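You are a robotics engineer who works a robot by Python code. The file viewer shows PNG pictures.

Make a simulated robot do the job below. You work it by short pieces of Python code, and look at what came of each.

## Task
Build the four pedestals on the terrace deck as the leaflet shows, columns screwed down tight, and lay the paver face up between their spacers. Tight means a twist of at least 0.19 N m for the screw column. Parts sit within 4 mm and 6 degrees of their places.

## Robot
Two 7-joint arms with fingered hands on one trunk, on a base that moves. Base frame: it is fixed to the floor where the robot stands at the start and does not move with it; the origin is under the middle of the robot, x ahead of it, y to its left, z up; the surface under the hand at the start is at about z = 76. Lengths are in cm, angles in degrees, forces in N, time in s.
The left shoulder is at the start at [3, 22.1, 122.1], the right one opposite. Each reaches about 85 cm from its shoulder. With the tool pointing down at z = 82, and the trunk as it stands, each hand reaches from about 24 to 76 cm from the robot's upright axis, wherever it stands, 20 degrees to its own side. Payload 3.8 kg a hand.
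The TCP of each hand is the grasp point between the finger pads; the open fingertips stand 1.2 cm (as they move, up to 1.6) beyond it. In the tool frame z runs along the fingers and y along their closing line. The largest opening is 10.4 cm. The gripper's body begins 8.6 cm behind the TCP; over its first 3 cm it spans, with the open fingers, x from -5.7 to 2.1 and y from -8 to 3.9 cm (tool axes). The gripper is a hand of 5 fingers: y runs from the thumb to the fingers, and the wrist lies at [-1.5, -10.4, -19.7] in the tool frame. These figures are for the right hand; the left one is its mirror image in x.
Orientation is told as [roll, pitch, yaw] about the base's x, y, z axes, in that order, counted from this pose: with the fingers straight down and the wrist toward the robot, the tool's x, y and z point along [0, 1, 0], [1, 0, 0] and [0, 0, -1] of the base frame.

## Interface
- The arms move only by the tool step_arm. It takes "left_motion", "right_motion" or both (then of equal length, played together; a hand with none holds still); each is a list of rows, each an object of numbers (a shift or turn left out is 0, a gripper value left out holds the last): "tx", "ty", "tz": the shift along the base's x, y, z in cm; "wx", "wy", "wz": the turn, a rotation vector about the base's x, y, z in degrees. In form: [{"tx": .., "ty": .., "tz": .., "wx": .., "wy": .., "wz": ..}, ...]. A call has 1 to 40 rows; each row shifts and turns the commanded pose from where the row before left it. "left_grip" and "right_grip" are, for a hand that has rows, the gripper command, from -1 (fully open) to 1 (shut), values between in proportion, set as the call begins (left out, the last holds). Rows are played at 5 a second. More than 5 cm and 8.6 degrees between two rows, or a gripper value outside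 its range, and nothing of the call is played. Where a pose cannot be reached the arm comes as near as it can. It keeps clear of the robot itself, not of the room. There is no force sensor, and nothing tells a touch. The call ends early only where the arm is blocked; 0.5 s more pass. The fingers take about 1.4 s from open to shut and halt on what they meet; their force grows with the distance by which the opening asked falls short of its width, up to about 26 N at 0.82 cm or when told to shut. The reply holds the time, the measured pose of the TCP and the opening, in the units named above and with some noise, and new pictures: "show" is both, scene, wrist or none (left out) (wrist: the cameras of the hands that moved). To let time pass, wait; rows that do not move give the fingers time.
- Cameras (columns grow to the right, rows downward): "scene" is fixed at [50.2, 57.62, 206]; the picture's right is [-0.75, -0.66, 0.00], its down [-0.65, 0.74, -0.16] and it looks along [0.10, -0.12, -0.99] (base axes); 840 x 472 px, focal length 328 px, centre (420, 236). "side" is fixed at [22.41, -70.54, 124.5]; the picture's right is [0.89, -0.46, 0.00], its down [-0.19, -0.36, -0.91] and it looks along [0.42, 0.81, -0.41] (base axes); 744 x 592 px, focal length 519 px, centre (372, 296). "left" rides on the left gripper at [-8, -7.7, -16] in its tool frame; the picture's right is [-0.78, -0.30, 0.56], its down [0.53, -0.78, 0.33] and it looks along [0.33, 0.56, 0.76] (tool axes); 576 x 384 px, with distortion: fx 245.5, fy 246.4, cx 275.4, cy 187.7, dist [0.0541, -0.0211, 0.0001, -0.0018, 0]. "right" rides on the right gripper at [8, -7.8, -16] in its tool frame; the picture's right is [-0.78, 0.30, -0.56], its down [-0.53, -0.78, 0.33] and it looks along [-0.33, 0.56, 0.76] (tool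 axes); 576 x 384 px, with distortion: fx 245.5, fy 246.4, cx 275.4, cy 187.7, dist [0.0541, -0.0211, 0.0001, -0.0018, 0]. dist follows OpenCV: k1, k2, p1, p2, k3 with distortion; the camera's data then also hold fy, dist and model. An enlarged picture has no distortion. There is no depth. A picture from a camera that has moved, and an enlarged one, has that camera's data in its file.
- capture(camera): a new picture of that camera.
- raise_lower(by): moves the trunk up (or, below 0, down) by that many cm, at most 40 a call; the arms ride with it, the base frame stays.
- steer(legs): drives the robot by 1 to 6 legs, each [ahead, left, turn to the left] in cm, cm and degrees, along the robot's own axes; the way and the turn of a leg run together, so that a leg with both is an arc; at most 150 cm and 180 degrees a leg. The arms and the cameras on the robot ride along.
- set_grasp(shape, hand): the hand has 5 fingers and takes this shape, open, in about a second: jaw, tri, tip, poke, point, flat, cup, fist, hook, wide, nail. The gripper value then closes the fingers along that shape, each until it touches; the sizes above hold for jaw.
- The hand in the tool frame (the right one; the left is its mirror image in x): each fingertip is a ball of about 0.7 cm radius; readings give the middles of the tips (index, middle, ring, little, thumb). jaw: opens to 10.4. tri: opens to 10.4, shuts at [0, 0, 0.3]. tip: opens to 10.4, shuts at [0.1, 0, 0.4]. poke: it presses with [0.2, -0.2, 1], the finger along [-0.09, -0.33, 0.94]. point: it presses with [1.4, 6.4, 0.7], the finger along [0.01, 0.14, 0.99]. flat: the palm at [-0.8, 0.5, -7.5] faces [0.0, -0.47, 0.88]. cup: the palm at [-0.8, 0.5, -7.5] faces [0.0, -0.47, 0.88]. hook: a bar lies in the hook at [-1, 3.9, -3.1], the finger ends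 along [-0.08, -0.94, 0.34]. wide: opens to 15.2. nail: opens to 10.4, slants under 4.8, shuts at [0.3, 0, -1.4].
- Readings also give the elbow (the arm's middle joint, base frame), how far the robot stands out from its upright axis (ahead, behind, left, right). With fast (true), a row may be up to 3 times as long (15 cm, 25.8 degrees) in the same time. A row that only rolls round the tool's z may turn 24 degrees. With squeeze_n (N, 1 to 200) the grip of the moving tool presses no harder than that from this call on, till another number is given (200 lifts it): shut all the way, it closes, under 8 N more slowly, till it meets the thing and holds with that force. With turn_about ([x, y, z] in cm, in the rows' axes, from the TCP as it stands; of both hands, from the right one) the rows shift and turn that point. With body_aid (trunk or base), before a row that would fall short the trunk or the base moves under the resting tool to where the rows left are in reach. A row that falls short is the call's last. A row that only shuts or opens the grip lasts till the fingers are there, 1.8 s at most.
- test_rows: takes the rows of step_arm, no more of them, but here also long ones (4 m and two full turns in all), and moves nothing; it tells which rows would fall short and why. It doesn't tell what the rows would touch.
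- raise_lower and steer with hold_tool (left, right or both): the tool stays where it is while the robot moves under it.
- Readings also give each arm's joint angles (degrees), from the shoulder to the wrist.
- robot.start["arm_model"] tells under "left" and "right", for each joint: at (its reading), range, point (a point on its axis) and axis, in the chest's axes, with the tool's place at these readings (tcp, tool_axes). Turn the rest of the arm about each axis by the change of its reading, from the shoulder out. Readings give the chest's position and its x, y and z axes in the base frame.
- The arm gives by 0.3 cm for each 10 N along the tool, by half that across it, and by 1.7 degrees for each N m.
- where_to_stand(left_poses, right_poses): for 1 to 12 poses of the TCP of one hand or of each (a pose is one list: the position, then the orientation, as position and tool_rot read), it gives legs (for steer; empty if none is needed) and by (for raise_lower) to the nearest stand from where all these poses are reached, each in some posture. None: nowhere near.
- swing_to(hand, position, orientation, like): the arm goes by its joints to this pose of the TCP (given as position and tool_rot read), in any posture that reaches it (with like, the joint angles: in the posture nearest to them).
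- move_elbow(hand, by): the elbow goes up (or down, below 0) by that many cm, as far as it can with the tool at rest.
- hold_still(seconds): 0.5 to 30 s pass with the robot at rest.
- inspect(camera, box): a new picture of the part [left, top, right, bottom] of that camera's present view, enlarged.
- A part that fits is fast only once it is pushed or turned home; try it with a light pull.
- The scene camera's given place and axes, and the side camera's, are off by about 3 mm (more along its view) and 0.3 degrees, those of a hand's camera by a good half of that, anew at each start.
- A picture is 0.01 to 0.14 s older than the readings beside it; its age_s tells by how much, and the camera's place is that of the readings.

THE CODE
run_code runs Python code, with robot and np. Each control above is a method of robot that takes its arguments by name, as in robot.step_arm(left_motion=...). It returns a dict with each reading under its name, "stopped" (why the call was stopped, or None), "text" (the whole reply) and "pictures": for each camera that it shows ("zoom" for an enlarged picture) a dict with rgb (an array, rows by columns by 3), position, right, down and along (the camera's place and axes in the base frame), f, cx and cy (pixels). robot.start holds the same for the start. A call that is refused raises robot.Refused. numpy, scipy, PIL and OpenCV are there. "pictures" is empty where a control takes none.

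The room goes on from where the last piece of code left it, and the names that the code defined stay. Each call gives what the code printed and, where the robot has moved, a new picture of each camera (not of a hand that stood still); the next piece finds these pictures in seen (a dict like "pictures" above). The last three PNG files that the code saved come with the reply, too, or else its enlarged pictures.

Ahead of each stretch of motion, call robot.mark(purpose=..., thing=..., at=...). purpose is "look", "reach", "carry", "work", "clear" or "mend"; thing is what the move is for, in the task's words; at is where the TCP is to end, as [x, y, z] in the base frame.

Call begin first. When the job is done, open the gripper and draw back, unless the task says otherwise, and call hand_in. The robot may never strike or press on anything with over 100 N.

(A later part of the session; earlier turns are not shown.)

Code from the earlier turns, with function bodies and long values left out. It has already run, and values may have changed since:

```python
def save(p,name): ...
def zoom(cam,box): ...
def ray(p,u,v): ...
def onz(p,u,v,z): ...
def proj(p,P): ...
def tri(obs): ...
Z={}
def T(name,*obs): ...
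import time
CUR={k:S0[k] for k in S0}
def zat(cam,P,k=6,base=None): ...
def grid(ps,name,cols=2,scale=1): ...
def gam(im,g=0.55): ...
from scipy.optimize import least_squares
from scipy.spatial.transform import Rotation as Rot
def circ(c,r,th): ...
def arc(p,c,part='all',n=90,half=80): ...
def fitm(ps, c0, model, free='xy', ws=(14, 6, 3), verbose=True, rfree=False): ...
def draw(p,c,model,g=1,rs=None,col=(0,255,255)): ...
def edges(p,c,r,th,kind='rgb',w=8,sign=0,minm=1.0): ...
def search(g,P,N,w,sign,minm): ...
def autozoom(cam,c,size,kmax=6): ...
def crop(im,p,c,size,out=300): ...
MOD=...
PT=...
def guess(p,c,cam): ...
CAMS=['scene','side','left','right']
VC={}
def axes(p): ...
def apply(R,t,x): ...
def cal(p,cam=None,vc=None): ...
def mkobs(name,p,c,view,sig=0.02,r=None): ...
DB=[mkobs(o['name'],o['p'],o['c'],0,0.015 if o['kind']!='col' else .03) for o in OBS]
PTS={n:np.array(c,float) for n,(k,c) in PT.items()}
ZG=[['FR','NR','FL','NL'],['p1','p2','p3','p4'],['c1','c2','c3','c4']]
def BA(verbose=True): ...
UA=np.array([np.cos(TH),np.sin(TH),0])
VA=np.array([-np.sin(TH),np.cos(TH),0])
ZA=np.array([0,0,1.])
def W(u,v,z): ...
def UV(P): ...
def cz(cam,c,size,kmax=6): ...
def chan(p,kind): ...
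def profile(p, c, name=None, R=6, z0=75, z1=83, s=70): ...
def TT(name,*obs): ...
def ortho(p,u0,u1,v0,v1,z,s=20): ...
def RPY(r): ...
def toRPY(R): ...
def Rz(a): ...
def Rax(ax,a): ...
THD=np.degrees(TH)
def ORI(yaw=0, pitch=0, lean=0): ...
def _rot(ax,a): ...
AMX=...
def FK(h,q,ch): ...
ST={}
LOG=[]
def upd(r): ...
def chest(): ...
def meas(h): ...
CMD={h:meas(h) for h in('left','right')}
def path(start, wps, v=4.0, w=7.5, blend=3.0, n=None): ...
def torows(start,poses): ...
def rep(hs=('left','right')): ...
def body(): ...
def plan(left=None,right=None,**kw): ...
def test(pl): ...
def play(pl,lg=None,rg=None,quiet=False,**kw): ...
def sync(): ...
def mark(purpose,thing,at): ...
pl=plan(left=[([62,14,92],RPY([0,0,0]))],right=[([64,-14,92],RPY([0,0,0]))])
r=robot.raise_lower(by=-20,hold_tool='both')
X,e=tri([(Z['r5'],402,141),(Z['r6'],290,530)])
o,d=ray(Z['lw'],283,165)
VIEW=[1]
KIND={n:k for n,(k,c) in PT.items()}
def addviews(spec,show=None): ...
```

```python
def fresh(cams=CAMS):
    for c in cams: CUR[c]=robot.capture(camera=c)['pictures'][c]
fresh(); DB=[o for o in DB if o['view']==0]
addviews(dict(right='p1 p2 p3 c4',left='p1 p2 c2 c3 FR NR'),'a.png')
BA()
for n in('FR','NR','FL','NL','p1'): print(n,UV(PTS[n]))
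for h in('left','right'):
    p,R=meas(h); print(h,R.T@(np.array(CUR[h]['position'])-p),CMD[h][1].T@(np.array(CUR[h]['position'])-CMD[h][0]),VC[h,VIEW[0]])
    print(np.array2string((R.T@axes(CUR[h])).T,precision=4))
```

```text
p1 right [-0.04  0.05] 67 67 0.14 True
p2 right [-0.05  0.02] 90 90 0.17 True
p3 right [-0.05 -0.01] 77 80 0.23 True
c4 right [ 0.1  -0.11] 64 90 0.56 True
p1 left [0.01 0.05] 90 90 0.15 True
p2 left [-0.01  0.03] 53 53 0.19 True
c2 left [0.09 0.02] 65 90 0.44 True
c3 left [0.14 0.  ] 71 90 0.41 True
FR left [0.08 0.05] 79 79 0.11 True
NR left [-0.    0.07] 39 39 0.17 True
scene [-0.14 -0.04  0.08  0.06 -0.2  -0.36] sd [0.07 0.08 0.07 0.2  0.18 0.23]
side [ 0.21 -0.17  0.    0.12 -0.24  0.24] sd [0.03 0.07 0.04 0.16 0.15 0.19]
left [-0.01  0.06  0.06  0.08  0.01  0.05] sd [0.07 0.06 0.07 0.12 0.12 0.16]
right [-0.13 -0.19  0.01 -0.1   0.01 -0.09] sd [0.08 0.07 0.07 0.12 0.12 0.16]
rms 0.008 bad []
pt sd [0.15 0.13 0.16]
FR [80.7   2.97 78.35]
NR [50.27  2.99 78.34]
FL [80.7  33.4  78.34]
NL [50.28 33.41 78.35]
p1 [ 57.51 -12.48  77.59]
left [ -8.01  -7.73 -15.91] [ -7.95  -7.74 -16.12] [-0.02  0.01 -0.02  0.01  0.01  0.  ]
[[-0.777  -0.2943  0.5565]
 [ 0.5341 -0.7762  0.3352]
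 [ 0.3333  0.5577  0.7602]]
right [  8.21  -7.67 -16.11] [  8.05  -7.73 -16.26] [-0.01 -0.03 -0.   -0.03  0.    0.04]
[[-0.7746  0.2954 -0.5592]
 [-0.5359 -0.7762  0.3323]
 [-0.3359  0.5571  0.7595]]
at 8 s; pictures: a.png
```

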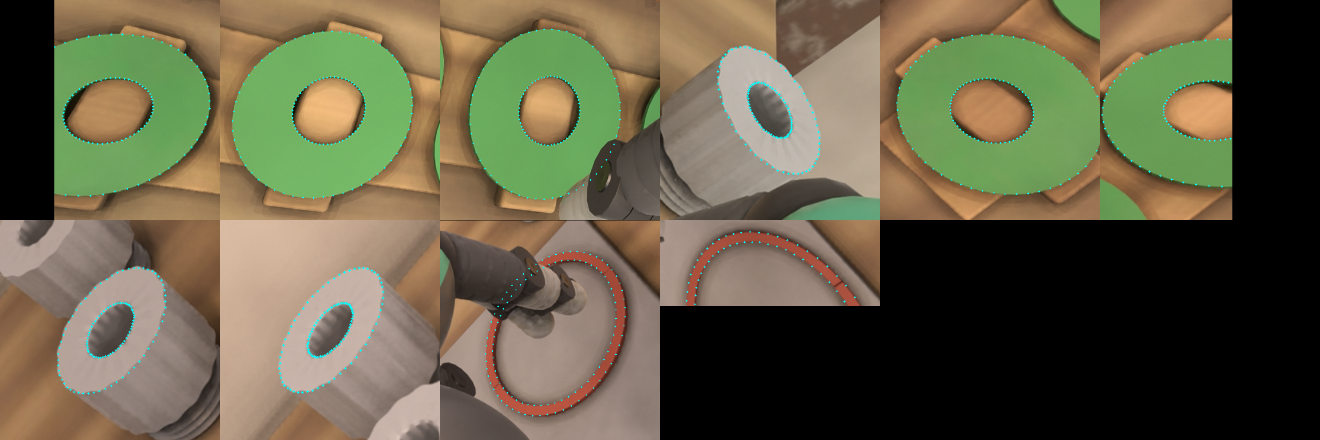

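```python
def play(pl,lg=None,rg=None,quiet=False,**kw):
    N=len(next(iter(pl.values())))
    for i in range(0,N,40):
        a={h+'_motion':torows(CMD[h],ps[i:i+40]) for h,ps in pl.items()}
        if lg is not None: a['left_grip']=float(lg)
        if rg is not None: a['right_grip']=float(rg)
        r=robot.step_arm(**a,**kw); upd(r)
        for h,ps in pl.items(): CMD[h]=ps[i:i+40][-1]
        extra=[k for k in r if k not in robot.start and 'joints allow' not in k]
        if r['stopped'] or extra:
            print('NOTE',r['stopped'],{k:r[k] for k in extra})
            if r['stopped'] or any('short' in k for k in extra):
                rep(pl.keys())
                for h in pl: CMD[h]=meas(h)
                raise RuntimeError('move ended early')
    if not quiet: rep(pl.keys())
    return r
def G(w): return float(np.clip(1-2*w/10.4,-1,1))
def baseT():
    x,y,hd=ST['robot x, y, heading']; return np.array([x,y,0.]),Rz(hd)
def leg_to(u,v,psi):
    t,R=baseT(); d=R.T@(W(u,v,0)-t); a=psi+THD-ST['robot x, y, heading'][2]; ar=np.radians(a)
    d=Rz(-a/2)@d/np.sinc(ar/2/np.pi); return [round(float(d[0]),2),round(float(d[1]),2),round(float(a),2)]
def rel(stand,p,R):
    # pose, given for the future stand, expressed at the present stand
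    t,Rb=baseT(); M=Rb@Rz(stand[2]+THD).T; return t+M@(p-W(stand[0],stand[1],0)),M@R
def drive(u,v,psi,**kw):
    t0,Ra=baseT(); r=robot.steer(legs=[leg_to(u,v,psi)],**kw); upd(r)
    if r['stopped']: print('STOPPED',r['text'])
    sync(); body(); rep(); return r
sA=(21,20,0)
PTS['b1'][2]=PTS['b2'][2]=PTS['b3'][2]=PTS['b4'][2]=76.6
pl=plan(right=[rel(sA,PTS['b1']+W(-2.5,-1,10.5),ORI(22))],left=[rel(sA,PTS['b2']+W(-2.5,1,10.5),ORI(-22))])
mark('reach','pedestal bases',PTS['b1']+[0,0,2.6])
play(pl,lg=G(9),rg=G(9))
if min(ST['left_elbow'][2],ST['right_elbow'][2])>88.5: drive(*sA)
```

```text
left uv [78.27 -5.96 87.22] err [ 0.09 -0.06  0.12] rot [ 0.07  0.44 -0.2 ] open 8.9 elb [43.67 14.83 94.01] q [93.2, 8.0, -26.9, 50.1, 35.4, -81.3, -4.7]
right uv [ 73.55 -23.84  86.86] err [ 0.11  0.03 -0.24] rot [-0.03  0.2  -0.1 ] open 8.89 elb [ 33.13 -31.39  94.71] q [95.2, 4.5, -35.1, 49.1, 37.5, -78.6, 2.9]
base uv [21.1  19.29] head 0.19 chest [ 28.07  19.37 100.91] bow 19.5 [-9.5, 36.1] [85.1, 35.9, 34.4, 30.9] t 12.9
left uv [98.88 31.64 87.1 ] err [0. 0. 0.] rot [0. 0. 0.] open 8.9 elb [60.71 44.35 93.58] q [92.9, 8.1, -27.0, 50.6, 35.3, -81.1, -4.6]
right uv [98.27 13.28 86.82] err [0. 0. 0.] rot [0. 0. 0.] open 8.89 elb [60.72 -3.79 94.59] q [95.1, 4.5, -35.1, 49.2, 37.5, -78.6, 2.9]
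at 13 s; pictures: scene, right, left, side
```

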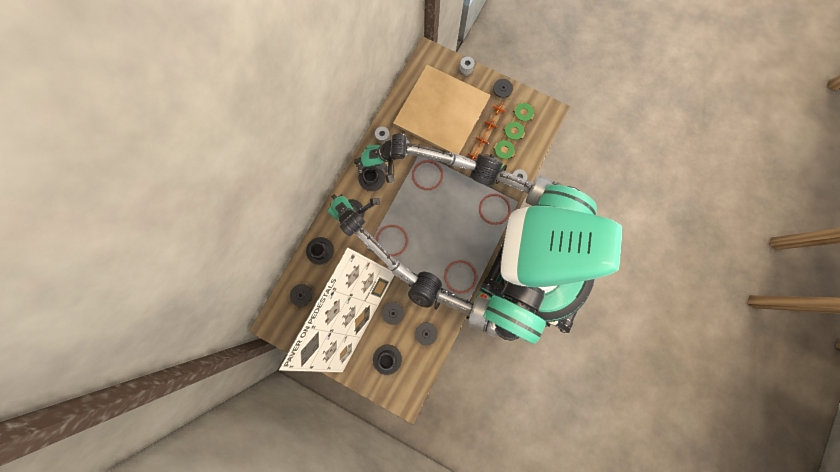

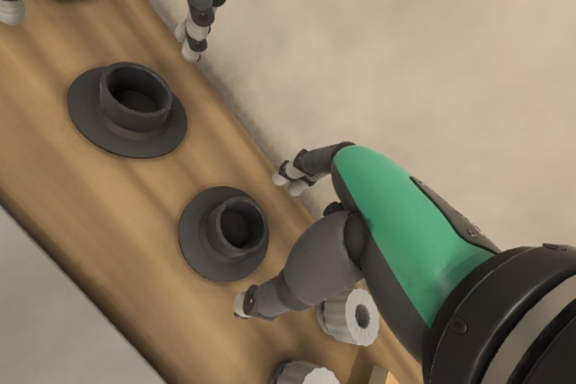

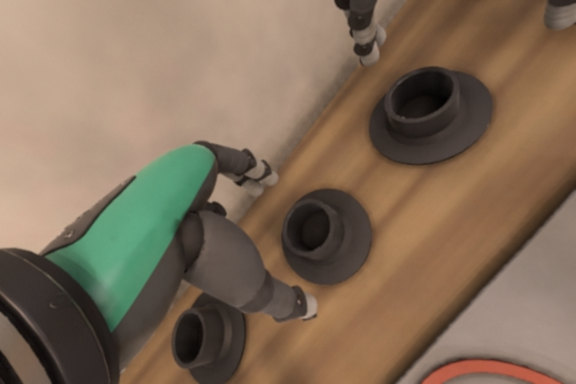

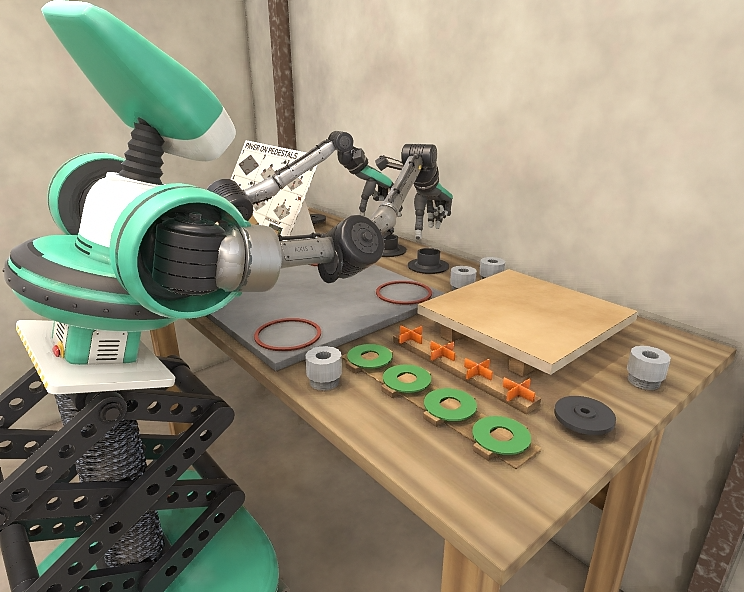

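```python
MOD['base']=[(0,5.4,'far','wood',1,90),(-.4,5.4,'near','wood',1,90)]
MOD['head']=[(0,4.19,'far','wood',1,90),(-.8,4.18,'near','wood',1,80)]
for n in('b1','b2','b3','b4'): KIND[n]='base'
for n in('h1','h2','h3','h4'): KIND[n]='head'
for n in('b1','b2','b3','b4','h1','h2','h3','h4'):
    for p in Z[n]:
        p=cal(p); f=fitm([p],PTS[n],MOD[KIND[n]],ws=(5,2.5),verbose=False)
        if f['n']>30: DB.append(mkobs(n,p,f['c'],0,.035))
ZG+=[['b1','b2','b3','b4'],['h1','h2','h3','h4']]
BA(False); fresh()
addviews(dict(right='b1 b2 c3',left='b1 b2 b3',side='h4'),'a.png')
BA()
for n in('FR','FL','b1','b2','b3','b4','h4'): print(n,UV(PTS[n]))
CAMOFF={'left':[],'right':[]}
def camstat():
    for h in('left','right'):
        p,R=meas(h); CAMOFF[h].append(np.r_[R.T@(np.array(CUR[h]['position'])-p),(R.T@axes(CUR[h])).ravel()])
camstat()
for h in('left','right'): print(h,CAMOFF[h][-1][:3],VC[h,VIEW[0]])
```

```text
b1 right [-0.05 -0.13] 46 90 0.89 True
b2 right [-0.03 -0.08] 51 83 0.65 True
c3 right [-0.06 -0.05] 67 90 0.49 True
b1 left [ 0.03 -0.14] 34 79 1.28 False
b2 left [0.05 0.1 ] 33 86 1.54 False
b3 left [0.08 0.14] 34 45 0.48 False
h4 side [-0.06  0.02] 43 51 0.27 True
scene [-0.14 -0.03  0.09  0.03 -0.25 -0.26] sd [0.06 0.07 0.06 0.17 0.16 0.19]
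side [ 0.22 -0.14  0.01  0.13 -0.23  0.28] sd [0.02 0.06 0.03 0.15 0.14 0.18]
left [-0.01  0.06  0.08  0.1  -0.04  0.08] sd [0.06 0.06 0.06 0.11 0.1  0.14]
right [-0.14 -0.18  0.01 -0.09 -0.02 -0.05] sd [0.07 0.07 0.06 0.11 0.1  0.15]
rms 0.014 bad []
pt sd [0.12 0.11 0.15]
FR [80.72  2.93 78.35]
FL [80.73 33.34 78.35]
b1 [100.63  14.3   76.6 ]
b2 [101.09  30.87  76.6 ]
b3 [104.27  50.19  76.6 ]
b4 [60.67 74.   76.6 ]
h4 [101.46  68.34  78.16]
Traceback (most recent call last):
  File "code24", line 19, in <module>
    for h in('left','right'): print(h,CAMOFF[h][-1][:3],VC[h,VIEW[0]])
                                                        ~~^^^^^^^^^^^
KeyError: ('left', 4)
at 13 s; pictures: a.png
```

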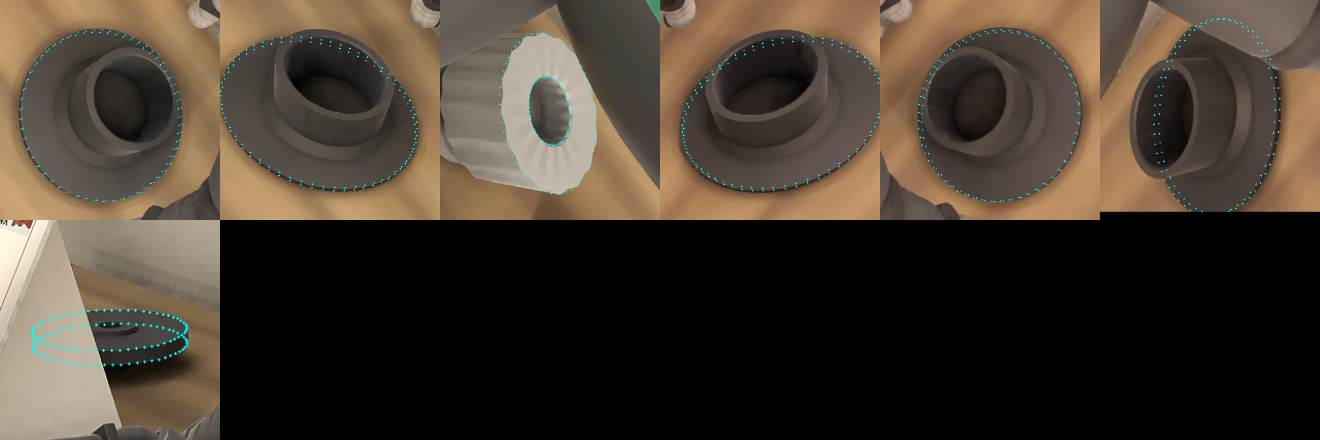

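```python
def fitshape(ps,c0,model,ws=(8,4,2.5)):
    c=np.array(c0,float); M=[list(m) for m in model]; n=len(M)
    for w in ws:
        E=[(p,j,edges(p,c+[0,0,m[0]],m[1],arc(p,c,m[2],half=m[5] if len(m)>5 else 80),m[3],w,m[4])) for p in ps for j,m in enumerate(M)]
        def res(x): return np.concatenate([((proj(p,circ([x[0],x[1],x[2+j]],x[2+n+j],e[2]))-e[0])*e[1]).sum(1) for p,j,e in E if len(e[2])])
        s=least_squares(res,np.r_[c[:2],[c[2]+m[0] for m in M],[m[1] for m in M]],loss='cauchy',f_scale=max(w/6,.6)); x=s.x; c=x[:3].copy()
        for j in range(n): M[j][0]=x[2+j]-x[2]; M[j][1]=x[2+n+j]
    r=res(x); print(UV(c),[(round(m[0],2),round(m[1],2)) for m in M],(abs(r)<1).sum(),len(r),np.median(abs(r)).round(2)); return c,M
MB2=[(0,5.42,'far','wood',1,95),(-.5,5.42,'near','wood',1,90),(3.55,2.55,'near','log',1,70),(3.55,3.0,'near','log',-1,70)]
ims=[]
for n in('b1','b2'):
    ps=[cz(cam,PTS[n]+[0,0,1.5],15) for cam in('right','left')]+[cal(p) for p in Z[n][:2]]
    c,M=fitshape(ps,PTS[n],MB2); ims+=[crop(draw(p,c,M,.5),p,c+[0,0,1.5],13,440) for p in ps]
grid(ims,'a.png',4)
```

```text
[100.62  14.3   76.56] [(np.float64(0.0), np.float64(5.45)), (np.float64(-0.33), np.float64(5.42)), (np.float64(3.7), np.float64(2.53)), (np.float64(3.73), np.float64(2.99))] 520 681 0.4
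[101.11  30.87  76.53] [(np.float64(0.0), np.float64(5.45)), (np.float64(-0.32), np.float64(5.43)), (np.float64(3.71), np.float64(2.55)), (np.float64(3.74), np.float64(3.02))] 488 675 0.39
at 13 s; pictures: a.png
```

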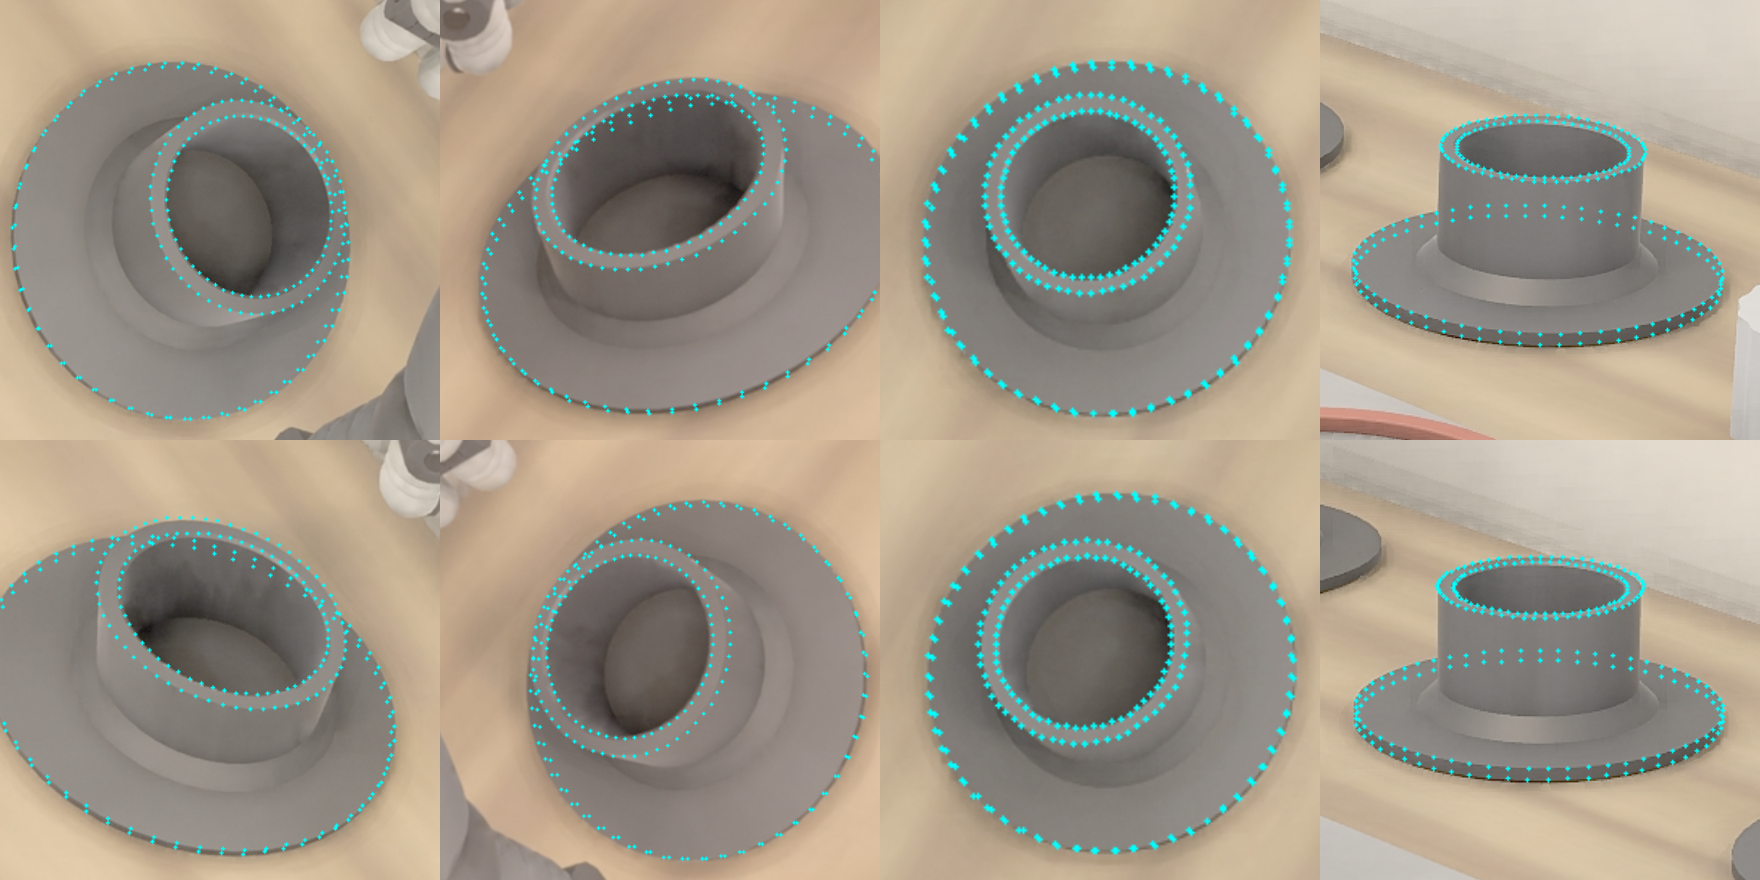

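```python
MOD['base']=[(0,5.45,'far','wood',1,95),(-.35,5.44,'near','wood',1,90),(3.7,2.54,'near','log',1,70),(3.72,3.0,'near','log',-1,70)]
def at(P,z): return np.array([P[0],P[1],z],float)
pl=plan(right=[(at(PTS['b1'],83.5),ORI(22)),(at(PTS['b1'],79.2),None)],left=[(at(PTS['b2'],83.5),ORI(-22)),(at(PTS['b2'],79.2),None)],v=2.5)
play(pl)
def grip(lg=None,rg=None,n=1,**kw):
    pl={h:[CMD[h]]*n for h,g in(('left',lg),('right',rg)) if g is not None}
    r=play(pl,lg=lg,rg=rg,**kw)
    for h in pl: print(h,'tips',ST[h+'_fingertips'])
    return r
ok=all(np.linalg.norm(meas(h)[0]-CMD[h][0])<.5 for h in CMD)
if ok: grip(1,1,squeeze_n=14)
```

```text
left uv [101.    30.96  79.26] err [-0.08  0.09  0.06] rot [ 0.    0.   -0.01] open 8.9 elb [60.18 43.04 92.6 ] q [90.5, 4.7, -27.6, 39.3, 34.0, -69.3, -8.5]
right uv [100.63  14.26  79.46] err [-0.   -0.04  0.26] rot [-0.09 -0.04 -0.01] open 8.89 elb [60.6  -1.09 93.95] q [93.6, -0.3, -35.7, 35.4, 36.1, -66.4, -1.4]
left uv [101.02  30.98  79.24] err [-0.07  0.11  0.04] rot [ 0.    0.   -0.01] open 5.08 elb [60.12 42.27 92.64] q [90.5, 4.8, -27.6, 39.3, 34.0, -69.3, -8.5]
right uv [100.64  14.28  79.45] err [ 0.   -0.02  0.25] rot [ 0.    0.   -0.01] open 5.08 elb [60.6  -1.09 93.95] q [93.6, -0.3, -35.7, 35.4, 36.1, -66.4, -1.4]
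left tips [[-0.9, 3.24, 0.37], [0.87, 3.32, 0.4], [2.51, -0.65, -6.14], [3.61, -0.83, -6.77], [-0.02, -3.34, 0.28]]
right tips [[0.85, 3.26, 0.31], [-0.87, 3.31, 0.43], [-2.49, -0.69, -6.12], [-3.64, -0.69, -6.66], [-0.07, -3.47, 0.31]]
at 17 s; pictures: scene, right, left, side
```

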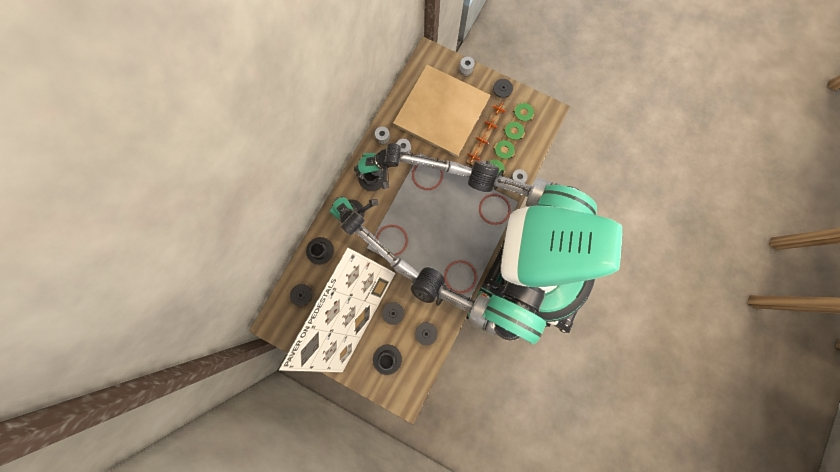

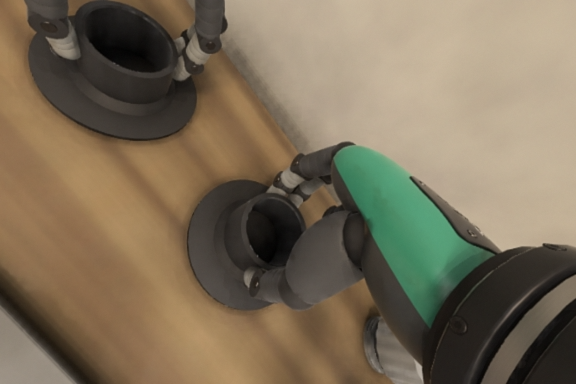

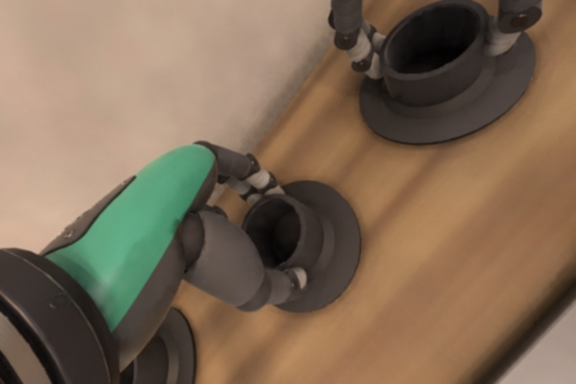

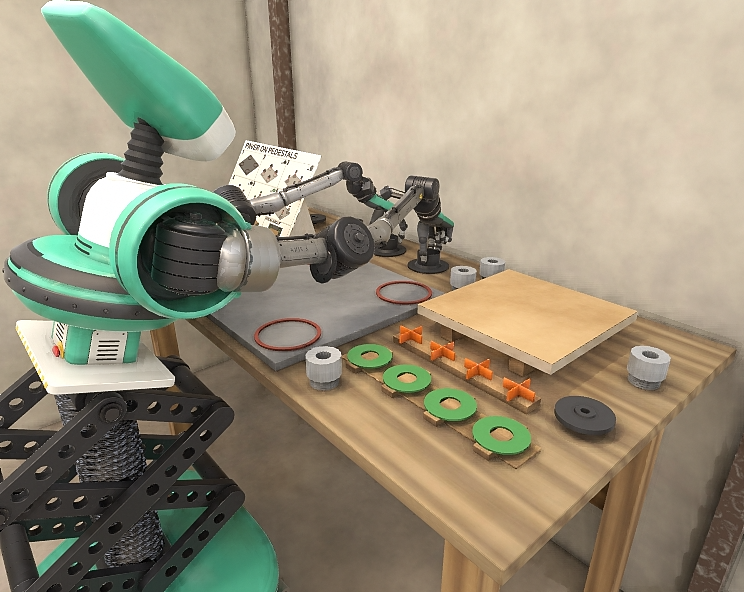

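```python
def jac(t,P,A): return np.vstack([np.cross(A,t-P).T,A.T])
def ikstep(h,q,ch,p,R,it=30,wq=None,lim=True):
    q=np.array(q,float); rng=AMX[h]['rng']; wq=np.ones(7) if wq is None else wq
    for _ in range(it):
        t,Rc,P,A=FK(h,q,ch); e=np.r_[(p-t)/30,Rot.from_matrix(R@Rc.T).as_rotvec()]
        if np.linalg.norm(e)<1e-4: break
        J=jac(t,P,A); J[:3]/=30; w=wq.copy()
        for k in range(3):
            Jw=J*w; dq=np.degrees(w*(Jw.T@np.linalg.solve(Jw@Jw.T+1e-4*np.eye(6),e)))
            bad=((q+dq<rng[:,0]+1)&(dq<0))|((q+dq>rng[:,1]-1)&(dq>0))
            if not(lim and (bad&(w>0)).any()): break
            w[bad]=0
        q=q+dq*min(1,15/max(abs(dq).max(),1e-9))
        if lim: q=np.clip(q,rng[:,0],rng[:,1])
    t,Rc,P,A=FK(h,q,ch); return q,np.linalg.norm(p-t)+np.linalg.norm(Rot.from_matrix(R@Rc.T).as_rotvec())*20,P
def chL(l): return np.array(l['chest position'],float),np.array(l['chest axes'],float).T
for a,b in zip(LOG[:-1],LOG[1:]):
    if a['robot x, y, heading'][0]!=b['robot x, y, heading'][0] and abs(a['robot x, y, heading'][0]-b['robot x, y, heading'][0])>1: continue
    for h in('left','right'):
        q=np.array(a[h+'_joint angles']); qb=np.array(b[h+'_joint angles'])
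        if abs(q-qb).max()<3: continue
        I=(np.zeros(3),np.eye(3)); s=FK(h,q,I); e=FK(h,qb,I)
        for p,R in path(s[:2],[e[:2]],v=1,w=2): q,err,P=ikstep(h,q,I,p,R)
        print(h,'pred',q.round(0),'real',qb,'elbow diff',P[3]-e[2][3])
fresh(); camstat()
for h in CMD: print(h,[c[:3] for c in CAMOFF[h]],'vs cmd',CMD[h][1].T@(np.array(CUR[h]['position'])-CMD[h][0]))
grid([gam(cz('right',PTS['b2']+[0,0,3],12)),gam(cz('left',PTS['b1']+[0,0,3],12)),gam(cz('side',PTS['b1']+[0,0,4],14,10))],'a.png',3)
```

```text
left pred [ 45.  18. -31.  84.  18. -79.  28.] real [ 44.7  17.9 -31.5  84.1  17.8 -78.5  28.1] elbow diff [-0.03 -0.12 -0.08]
right pred [ 44.   8. -21.  78.   9. -78.  18.] real [ 45.7  12.  -25.8  77.7  13.3 -77.1  22.4] elbow diff [-0.32  1.77 -0.76]
left pred [  76.   16.  -23.  103.   24. -114.   28.] real [  76.2   15.8  -23.   102.7   24.  -114.    27.9] elbow diff [-0.01  0.05  0.02]
right pred [  76.   11.  -19.   98.   17. -113.   22.] real [  76.4   10.9  -19.6   97.7   17.9 -112.6   22.4] elbow diff [ 0.01  0.14 -0.06]
left pred [ 93.   7. -25.  50.  33. -82.  -5.] real [ 93.2   8.  -26.9  50.1  35.4 -81.3  -4.7] elbow diff [ 0.06 -0.39 -0.19]
right pred [ 92.  -1. -23.  49.  26. -81.  -2.] real [ 95.2   4.5 -35.1  49.1  37.5 -78.6   2.9] elbow diff [ 0.15  2.07 -1.14]
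left pred [ 91.   5. -28.  39.  34. -69.  -8.] real [ 90.5   4.7 -27.6  39.3  34.  -69.3  -8.5] elbow diff [-0.01  0.06  0.03]
right pred [ 94.  -0. -36.  35.  37. -66.  -1.] real [ 93.6  -0.3 -35.7  35.4  36.1 -66.4  -1.4] elbow diff [-0.   -0.06  0.04]
left [array([ -7.93,  -7.76, -16.08]), array([ -7.97,  -7.6 , -15.88])] vs cmd [ -7.89  -7.71 -15.92]
right [array([  7.9 ,  -7.64, -16.12]), array([  8.09,  -7.78, -15.81])] vs cmd [  8.07  -7.78 -16.06]
at 17 s; pictures: none, as the robot has not moved
```

```python
ps=cal(CUR['side'],'side')
def onv(p,u,v,vv):
    o,d=ray(p,u,v); return UV(o+d*(vv-o@VA)/(d@VA))
for nm,u,v,vv in [('saucer rear',5,272,19.3),('saucer low',140,331,12),('saucer side',85,305,19.3-17),('plate front right',174,378,19.3-10),('plate rear right',50,385,19.3-10),('pivot',222,412,19.3-13),('pivot2',232,497,19.3-13),('head front',236,135,19.3-5),('head low',210,159,19.3-5),('pad low',180,318,19.3-26),('pad top',185,185,19.3-26),('cuff low',262,292,-4),('base front',278,575,10)]: print(nm,onv(ps,u,v,vv))
Z['r7']=cal(zoom('side',[0,170,340,440]),'side'); Z['r8']=cal(zoom('scene',[440,170,660,360]),'scene')
grid([Z['r7'],Z['r8']],'a1.png')
grid([gam(cz('right',PTS['b2']+[0,0,3],12)),gam(cz('left',PTS['b1']+[0,0,3],12))],'a2.png',2)
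```

```text
saucer rear [11.32 19.3  95.8 ]
saucer low [26.82 12.   83.2 ]
saucer side [18.07  2.3  94.16]
plate front right [30.16  9.3  73.67]
plate rear right [11.96  9.3  80.08]
pivot [36.79  6.3  64.78]
pivot2 [36.33  6.3  43.85]
head front [ 49.49  14.3  113.48]
head low [ 44.15  14.3  109.89]
pad low [27.71 -6.7  92.4 ]
pad top [ 31.17  -6.7  110.51]
cuff low [42.09 -4.   91.4 ]
base front [46.43 10.    8.82]
at 17 s; pictures: a1.png, a2.png
```

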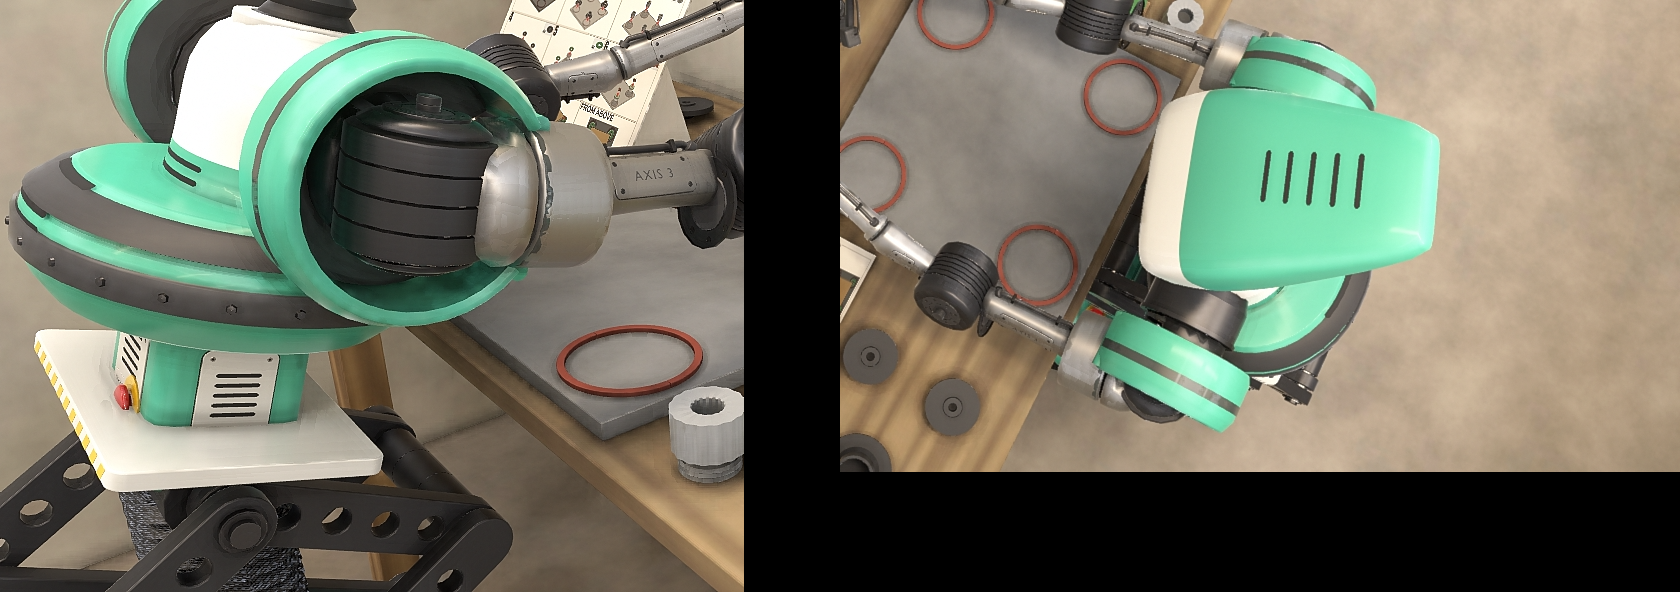

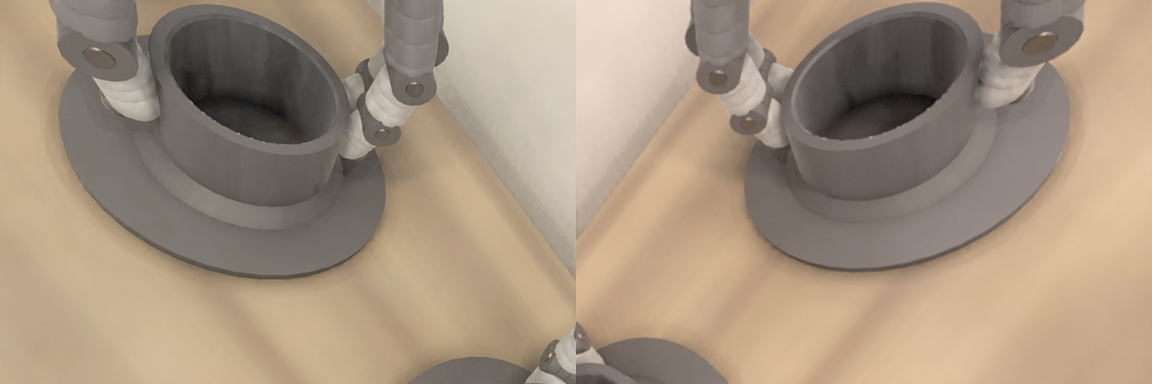

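```python
from scipy.optimize import minimize
MT=np.array([UA,VA,ZA])
def chest_at(u,v,psi,h):
    b=np.radians(max(0,4-0.77*h)); Rb=Rz(psi+THD); A=Rb@Rot.from_euler('y',b).as_matrix()
    return W(u,v,0)+Rb@np.array([-2.9,-.33,93.2+h])+A@np.array([0,0,29.3]),A
def trunk(): return -29.5-ST['trunk travel left (down, up)'][0]
def stand():
    x,y,hd=ST['robot x, y, heading']; return (*UV([x,y,0])[:2],hd-THD)
print(chest_at(*stand(),trunk())[0],chest()[0])
def handsph(w=9,shape='tri'):
    a=w/2+.7; S=[(-1.5,-10.4+.602*t,-19.7+.7985*t,r) for t,r in[(3.5,4),(6.5,4.4),(9,4.2),(12,3.3),(15,3.0)]]
    S+=[(8.3,-8.3,-16.8,2.6),(5,-7.5,-15.5,1.2),(0.5,-4.8,-9.5,2.2),(0.3,-3.2-a*.35,-6,1.8),(0,-1.5-a*.8,-2.8,1.1),(0,-a,.2,.75)]
    for x in(.85,-.85,-2.7,-4.4):
        ext=(x>0) or (x>-1 and shape!='tip') or shape=='jaw'
        S+=[(x*1.05,2.3,-7.5,1.5)]+([(x,2+a*.72,-4.3,1.1),(x,.9+a,-1.8,.9),(x,a,.3 if x>-4 else -1.6,.72)] if ext else [(x,3,-3.4,1.1),(x,.8,-3.2,1),(x,-.7,-5.5,.8)])
    return np.array(S)
def armsph(h,q,ch,HS):
    t,R,P,A=FK(h,q,ch); S=HS.copy()
    if h=='left': S[:,0]*=-1
    S[:,:3]=S[:,:3]@R.T+t; sh,el,wr=P[1],P[3],P[5]
    L=[np.r_[sh+(el-sh)*f,r] for f,r in[(0,9),(.35,6),(.55,3),(.68,3),(.8,4.2)]]+[np.r_[el+A[3]*s,4.9] for s in(-2,2)]
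    L+=[np.r_[el+(wr-el)*f,r] for f,r in[(.2,3.2),(.3,3.2),(.4,2.6),(.48,2.6),(.56,2.6),(.64,2.6),(.72,2.6),(.8,2.6),(.88,2.8)]]+[np.r_[wr+A[5]*s,3.3] for s in(-2.5,0,2.5)]
    return np.vstack([L,S]),t,R,P
def sbox(X,lo,hi):
    d=np.maximum(np.array(lo)-X,X-np.array(hi)); return np.linalg.norm(np.maximum(d,0),axis=1)+np.minimum(d.max(1),0)
def scyl(X,c,r,z0,z1):
    d=np.stack([np.linalg.norm(X[:,:2]-c[:2],axis=1)-r,np.maximum(z0-X[:,2],X[:,2]-z1)],1); return np.linalg.norm(np.maximum(d,0),axis=1)+np.minimum(d.max(1),0)
OB={}   # name -> (uv centre, r, z0, z1)
def sdf(X,skip=()):
    X=X@MT.T; D={}
    D['table']=sbox(X,[41.3,-53.6,72.3],[112,89.6,76.15]); D['deck']=sbox(X,[43.1,-4.2,76],[87.9,40.6,78.35]); D['wall']=113-X[:,0]; D['wallL']=127-X[:,1]
    s=(X[:,0]-73.3)*.5+(X[:,2]-76.4)*.866; n=(X[:,0]-73.3)*.866-(X[:,2]-76.4)*.5; Y=np.stack([s,X[:,1],n],1)
    D['leaf']=sbox(Y,[0,43.9,0],[30.2,85.9,.7]); back=(X[:,0]-91.3)*.975+(X[:,2]-76.5)*.222
    d=np.stack([-n,back,52-X[:,1],X[:,1]-78,X[:,2]-101],1); D['wedge']=np.maximum(d.max(1),np.linalg.norm(np.maximum(d[:,1:4],0),axis=1)*(d[:,1:4].max(1)>0)-1e3*(d[:,1:4].max(1)<=0))
    if 'paver' not in skip: D['paver']=sbox(X,[73.2,-38.8,76],[103,-8.8,81.6])
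    for k,o in OB.items():
        if k not in skip: D[k]=scyl(X,*o)
    return D
def clear(S,skip=(),tipskip=True):
    D=sdf(S[:,:3],skip); out={}
    for k,d in D.items():
        d=d-S[:,3]
        if k in('table','deck') and tipskip: d=d+np.where(S[:,3]<1.15,1.5,0)
        out[k]=d
    return out
def bodyclear(u,v,psi,h,under=False):
    Rb=Rz(psi); c=np.array([u,v,0]); hx=15.3+max(0,-h)*.165
    K=np.array([[sx*hx,sy*14.5,74] for sx in(-1,0,1) for sy in(-1,0,1)])@Rb.T+c
    d1=sbox(K,[41.3,-53.6,60],[112,89.6,90]).min()
    K2=(np.array([[41.3,89.6,0]])-c)@Rb; d1=min(d1,sbox(K2,[-hx,-14.5,-9],[hx,14.5,9])[0])
    if under and h<=-18:
        K=np.array([[sx*11,sy*11,74] for sx in(-1,0,1) for sy in(-1,0,1)])@Rb.T+c; d1=sbox(K,[41.3,-53.6,60],[112,89.6,90]).min()
    b=np.radians(max(0,4-.77*h)); th=np.linspace(0,6.283,24); 
    K=np.stack([13*np.cos(th),13*np.sin(th),16+0*th],1)@Rot.from_euler('y',b).as_matrix().T+[-2.9,0,93.2+h]; K=K@Rb.T+c
    d2=min(sbox(K,[41.3,-53.6,72],[112,89.6,76.2]).min(),sbox(K,[43.1,-4.2,76],[87.9,40.6,78.35]).min())-4.5
    legs=(np.array([[49.4,81,0],[49.4,-45,0]])-c)@Rb; d3=sbox(legs,[-20,-17,-9],[20,17,9]).min()-12-3.5
    d4=127-v-(20*abs(np.sin(np.radians(psi)))+17*abs(np.cos(np.radians(psi)))+12)
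    return np.array([d1,d2,d3,d4])
def setob(stage):
    OB.clear()
    for n in('FR','FL','NR','NL'): OB[n]=(UV(PTS[n]),stage[0],77,stage[1])
def optimise(h,T,x0s,skip=(),HS=None,under=False,leanmax=50,hr=(-24,16),fix=None):
    rng=AMX[h]['rng']; out=[]
    def ev(x):
        S,t,R,P=armsph(h,x[:7]*30,chest_at(*(x[7:11]*30)),HS); return S,t,R,P
    def eq(x):
        S,t,R,P=ev(x); return np.r_[(t-T)/5,R[2,1]*5]
    def ineq(x):
        S,t,R,P=ev(x); C=clear(S,skip); return np.r_[np.concatenate([np.sort(d)[:3] for d in C.values()])-x[11],bodyclear(*(x[7:11]*30),under)-1.8,(-R[2,2]-np.cos(np.radians(leanmax)))*10]
    bd=[((a+6)/30,(b-6)/30) for a,b in rng]+[(-1,2),(-2,4),(-3.3,3.3),(hr[0]/30,hr[1]/30),(-20,20)]; bd[3]=(20/30,138/30)
    for st,yaw,lean in x0s:
        q0=np.array([80,20,-30,50,20,-60,0.]); q,e,P=ikstep(h,q0,chest_at(*st),T,ORI(yaw,0,lean),it=40)
        x0=np.clip(np.r_[q/30,np.array(st)/30,0],[b[0] for b in bd],[b[1] for b in bd])
        s=minimize(lambda x:-x[11],x0,method='SLSQP',bounds=bd,constraints=[dict(type='eq',fun=eq),dict(type='ineq',fun=ineq)],options=dict(maxiter=80))
        S,t,R,P=ev(s.x); y=MT@R[:,1]; yaw=np.degrees(np.arctan2(y[1],y[0])); lean=np.degrees(np.arcsin(-R[2,0]))
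        C=clear(S,skip); print(h,'clr %.1f'%s.x[11],'eq %.2f'%abs(eq(s.x)).max(),'stand',(s.x[7:11]*30).round(1),'yaw %.0f lean %.0f'%(yaw,lean),'q',(s.x[:7]*30).round(0),'el',UV(P[3]).round(0),'wr',UV(P[5]).round(0),{k:(round(float(d.min()),1),int(d.argmin())) for k,d in C.items() if d.min()<s.x[11]+.3})
        out.append(s.x*30)
    return out
t0=time.time()
setob((3,85.5)); HT=handsph(10,'tip'); T4=at(PTS['h4'],78.1)
for under in(False,True):
    print('under',under)
    optimise('right',T4,[((17,30,55,-20),25,-40),((24,30,85,-15),25,-40),((24,60,85,10),40,0)],HS=HT,under=under)
    optimise('left',T4,[((17,92,-50,-20),-25,40),((24,20,-85,-15),60,40),((20,80,-70,10),-25,0)],HS=HT,under=under)
print(time.time()-t0)
```

```text
[ 22.76  24.93 100.84] [ 22.76  25.3  100.81]
under False
right clr -1.6 eq 0.01 stand [18.8 51.3 75.   0.8] yaw 8 lean -50 q [ 19.  45.  55.  20.  80. -44. -29.] el [ 65.  49. 105.] wr [93. 51. 90.] {'leaf': (-1.6, 13)}
right clr 0.7 eq 0.00 stand [ 25.   23.4  90.  -17.3] yaw 30 lean -50 q [ 22.  47.  60.  59.  64. -65.   8.] el [70. 36. 85.] wr [100.  49.  90.] {'deck': (0.9, 5), 'leaf': (0.7, 8), 'FL': (0.7, 8)}
right clr 2.4 eq 0.00 stand [25.  45.4 90.  -4.6] yaw 94 lean 4 q [-28. 100. -50.  51.  44.  50.  61.] el [ 77.  53. 118.] wr [102.  58.  98.] {'table': (2.4, 33), 'leaf': (2.4, 11), 'wedge': (2.5, 24)}
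left clr -1.7 eq 0.00 stand [ 13.4  67.6 -61.4  -2. ] yaw 12 lean 47 q [ 16.  63. -22.  28. 158. -21. -24.] el [ 59.  82. 106.] wr [88. 81. 90.] {'leaf': (-1.7, 15)}
left clr -1.9 eq 0.00 stand [ 18.3  38.5 -88.7  -2.9] yaw 107 lean 41 q [ -13.   76. -116.   36.  158.  -23.  153.] el [ 68.  40. 110.] wr [91. 54. 92.] {'leaf': (-1.9, 13), 'wedge': (-1.9, 14)}
left clr -1.7 eq 0.00 stand [ 19.2  62.8 -58.7   5.7] yaw -0 lean 23 q [ 20.  52. -10.  20.  99. -26. -14.] el [ 62.  77. 112.] wr [91. 77. 96.] {'leaf': (-1.7, 15), 'wedge': (-1.7, 14)}
under True
right clr -1.6 eq 0.01 stand [18.8 51.3 75.   0.8] yaw 8 lean -50 q [ 19.  45.  55.  20.  80. -44. -29.] el [ 65.  49. 105.] wr [93. 51. 90.] {'leaf': (-1.6, 13)}
right clr 0.7 eq 0.00 stand [ 25.   23.4  90.  -17.3] yaw 30 lean -50 q [ 22.  47.  60.  59.  64. -65.   8.] el [70. 36. 85.] wr [100.  49.  90.] {'deck': (0.9, 5), 'leaf': (0.7, 8), 'FL': (0.7, 8)}
right clr 2.4 eq 0.00 stand [25.  45.4 90.  -4.6] yaw 94 lean 4 q [-28. 100. -50.  51.  44.  50.  61.] el [ 77.  53. 118.] wr [102.  58.  98.] {'table': (2.4, 33), 'leaf': (2.4, 11), 'wedge': (2.5, 24)}
left clr -1.7 eq 0.00 stand [ 13.3  67.6 -61.2  -2.1] yaw 12 lean 47 q [ 16.  63. -22.  28. 158. -21. -24.] el [ 59.  82. 106.] wr [88. 81. 90.] {'leaf': (-1.7, 15)}
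left clr -1.9 eq 0.00 stand [ 18.3  38.5 -88.7  -2.9] yaw 107 lean 41 q [ -13.   76. -116.   36.  158.  -23.  153.] el [ 68.  40. 110.] wr [91. 54. 92.] {'leaf': (-1.9, 13), 'wedge': (-1.9, 14)}
left clr -1.7 eq 0.00 stand [ 19.2  62.8 -58.7   5.7] yaw -0 lean 23 q [ 20.  52. -10.  20.  99. -26. -14.] el [ 62.  77. 112.] wr [91. 77. 96.] {'leaf': (-1.7, 15), 'wedge': (-1.7, 14)}
8.645922183990479
at 17 s; pictures: none, as the robot has not moved
```

```python
def clear(S,skip=(),nl=19):
    D=sdf(S[:,:3],skip); out={}
    for k,d in D.items():
        d=d-S[:,3]
        if k in('table','deck'): d=d+np.where(np.arange(len(S))>=nl+9,6,0)
        out[k]=d
    return out
def optimise(h,T,x0s,skip=(),HS=None,under=False,leanmax=50,hr=(-24,16),psir=(-100,100)):
    rng=AMX[h]['rng']; out=[]
    def ev(x): return armsph(h,x[:7]*30,chest_at(*(x[7:11]*30)),HS)
    def eq(x):
        S,t,R,P=ev(x); return np.r_[(t-T)/5,R[2,1]*5] if leanmax else np.r_[(t-T)/5,R[2,:2]*5]
    def ineq(x):
        S,t,R,P=ev(x); C=clear(S,skip); return np.r_[np.concatenate([np.sort(d)[:3] for d in C.values()])-x[11],bodyclear(*(x[7:11]*30),under)-1.8,(-R[2,2]-np.cos(np.radians(leanmax or 30)))*10]
    bd=[((a+6)/30,(b-6)/30) for a,b in rng]+[(-1,2),(-2,4),(psir[0]/30,psir[1]/30),(hr[0]/30,hr[1]/30),(-20,20)]; bd[3]=(20/30,138/30)
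    for st,yaw,lean,q0 in x0s:
        q,e,P=ikstep(h,q0,chest_at(*st),T,ORI(yaw,0,lean),it=40)
        x0=np.clip(np.r_[q/30,np.array(st)/30,0],[b[0] for b in bd],[b[1] for b in bd])
        s=minimize(lambda x:-x[11],x0,method='SLSQP',bounds=bd,constraints=[dict(type='eq',fun=eq),dict(type='ineq',fun=ineq)],options=dict(maxiter=80))
        S,t,R,P=ev(s.x); y=MT@R[:,1]; yaw=np.degrees(np.arctan2(y[1],y[0])); lean=np.degrees(np.arcsin(-R[2,0]))
        C=clear(S,skip); print(h,'clr %.1f'%s.x[11],'eq %.2f'%abs(eq(s.x)).max(),'stand',(s.x[7:11]*30).round(1),'yaw %.0f lean %.0f'%(yaw,lean),'q',(s.x[:7]*30).round(0),'el',UV(P[3]).round(0),'wr',UV(P[5]).round(0),{k:(round(float(d.min()),1),int(d.argmin())) for k,d in C.items() if d.min()<s.x[11]+.3})
        out.append(s.x*30)
    return out
qa=np.array([80,20,-30,50,20,-60,0.]); qb=np.array([-20,95,-50,45,-130,-50,-110.]); qc=np.array([60,70,-80,40,100,-50,40.])
st=[((25,45,90,-5),90,0,qb),((25,45,90,-5),60,0,qc),((25,25,90,-5),50,0,qc),((25,30,90,5),50,-20,qc),((22,30,75,-15),50,-20,qc),((22,15,75,-20),50,-30,qa)]
print('h4'); optimise('right',T4,st,HS=HT)
print('h4 upright'); optimise('right',T4,st[:3],HS=HT,leanmax=0)
print('h4 under'); optimise('right',T4,st[4:],HS=HT,under=True,hr=(-24,-18))
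setob((3,82)); T3=at(PTS['b3'],79.3); H3=handsph(9)
for pm in(30,45,60,90):
    print('b3',pm); optimise('right',T3,[((17,25,pm,-20),35,0,qa)],HS=H3,leanmax=0,psir=(0,pm)); optimise('right',T3,[((17,25,pm,-20),0,-25,qa)],HS=H3,leanmax=30,psir=(0,pm))
```

```text
h4
right clr 2.3 eq 0.00 stand [25.  45.4 90.  -4.6] yaw 94 lean 4 q [ -28.  100.  -50.   51. -136.  -50. -119.] el [ 77.  53. 118.] wr [102.  58.  98.] {'leaf': (2.3, 11), 'wedge': (2.5, 24)}
right clr 0.5 eq 0.00 stand [25.  44.8 90.  -1.3] yaw 61 lean -0 q [  99.  103. -141.   62.  158.  -19.  -58.] el [ 76.  44. 118.] wr [98. 58. 98.] {'leaf': (0.5, 12), 'wedge': (0.5, 24)}
right clr -0.1 eq 0.00 stand [25.  44.4 90.   0.3] yaw 45 lean 0 q [  58.   96. -113.   67.  158.   -4.  -33.] el [ 77.  47. 122.] wr [95. 60. 98.] {'leaf': (-0.1, 13), 'wedge': (-0.1, 24)}
right clr -1.6 eq 0.01 stand [18.3 50.9 90.   0.2] yaw 20 lean -34 q [-15.  57.  39.  20. 118. -43. -33.] el [ 66.  51. 108.] wr [96. 53. 94.] {'leaf': (-1.6, 13), 'wedge': (-1.6, 12)}
right clr 3.6 eq 0.00 stand [ 25.   13.4  89.9 -22.4] yaw 32 lean -43 q [ 22.  87.  -6.  49. 125. -37.  14.] el [77. 28. 95.] wr [100.  51.  92.] {'table': (3.6, 23), 'wall': (3.6, 42), 'leaf': (3.6, 11), 'FL': (3.6, 5), 'NL': (3.6, 0)}
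right clr 3.6 eq 0.00 stand [ 25.   13.9  90.  -22.3] yaw 32 lean -42 q [  5.  87.  11.  50. 124. -38.  15.] el [77. 28. 95.] wr [100.  51.  92.] {'table': (3.6, 23), 'wall': (3.6, 42), 'leaf': (3.6, 11), 'FL': (3.6, 5), 'NL': (3.6, 0)}
h4 upright
right clr 2.3 eq 0.00 stand [25.  45.4 90.  -4.6] yaw 85 lean -0 q [ -27.  100.  -50.   51. -136.  -48. -110.] el [ 77.  53. 118.] wr [102.  58.  98.] {'leaf': (2.3, 11)}
right clr 0.7 eq 0.00 stand [25.  45.4 90.  -3.1] yaw 76 lean -0 q [ 107.  105. -141.   56.  158.  -34.  -74.] el [ 76.  44. 115.] wr [100.  58.  98.] {'leaf': (0.7, 12)}
right clr -0.1 eq 0.00 stand [25.  44.5 90.   0.2] yaw 45 lean -0 q [  58.   96. -114.   67.  158.   -4.  -33.] el [ 77.  47. 122.] wr [95. 60. 98.] {'leaf': (-0.1, 13), 'wedge': (-0.1, 24)}
h4 under
right clr 4.2 eq 0.00 stand [ 27.2  15.2  82.5 -22.3] yaw 28 lean -37 q [ 60.  84. -39.  65.  92. -38.  43.] el [80. 25. 94.] wr [98. 52. 93.] {'table': (4.2, 23), 'wall': (4.2, 42), 'leaf': (4.2, 11), 'FL': (4.2, 5), 'NL': (4.2, 0)}
right clr 4.2 eq 0.00 stand [ 27.3  14.5  83.5 -22.3] yaw 28 lean -37 q [ 55.  84. -34.  65.  92. -38.  43.] el [80. 25. 94.] wr [98. 52. 93.] {'table': (4.2, 23), 'wall': (4.2, 42), 'leaf': (4.2, 11), 'FL': (4.2, 5), 'NL': (4.4, 0)}
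b3 30
right clr 2.5 eq 0.00 stand [ 15.6  44.5  30.  -24. ] yaw 40 lean 0 q [113.  36. -79.  31.  91. -61. -17.] el [67. 31. 96.] wr [97. 42. 99.] {'wall': (2.5, 42), 'leaf': (2.5, 13)}
right clr 1.9 eq 0.00 stand [ 11.7  44.8  23.6 -22.7] yaw -10 lean -30 q [100.  17. -21.  22.  31. -53.  34.] el [60. 33. 93.] wr [92. 41. 96.] {'wall': (1.9, 32), 'leaf': (1.9, 16)}
b3 45
right clr 2.5 eq 0.00 stand [ 16.   27.2  45.  -21.1] yaw 39 lean -0 q [100.  27. -19.  21.  32. -64. -14.] el [67. 29. 96.] wr [97. 42. 99.] {'wall': (2.5, 43), 'leaf': (2.8, 13)}
right clr 1.8 eq 0.00 stand [ 10.9  35.6  42.5 -21.9] yaw -10 lean -30 q [ 82.  31.   1.  45.  18. -63.  39.] el [62. 31. 88.] wr [92. 41. 96.] {'wall': (1.9, 32), 'leaf': (1.8, 16)}
b3 60
right clr 2.5 eq 0.00 stand [ 17.6  24.1  60.  -20. ] yaw 39 lean 0 q [ 72.  50.  -8.  52.  39. -73.  -4.] el [70. 26. 90.] wr [97. 42. 99.] {'wall': (2.5, 43)}
right clr 1.7 eq 0.00 stand [ 17.   25.2  60.  -19.7] yaw 0 lean -24 q [ 55.  48.   8.  67.  29. -70.  43.] el [67. 24. 86.] wr [94. 41. 97.] {'deck': (1.7, 5), 'wall': (1.7, 36)}
b3 90
right clr 2.5 eq 0.00 stand [ 17.9  23.6  90.  -20.2] yaw 39 lean 0 q [  5.  63.  74.  57.  42. -78. -16.] el [68. 32. 88.] wr [97. 42. 99.] {'wall': (2.5, 43), 'leaf': (2.5, 13)}
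right clr -1.8 eq 0.02 stand [16.5 58.8 53.9  1.6] yaw -52 lean -17 q [ 44.  41.   9.  20. -12. -47.  87.] el [ 62.  49. 110.] wr [92. 54. 98.] {'leaf': (-1.8, 15), 'wedge': (-1.7, 14)}
at 17 s; pictures: none, as the robot has not moved
```

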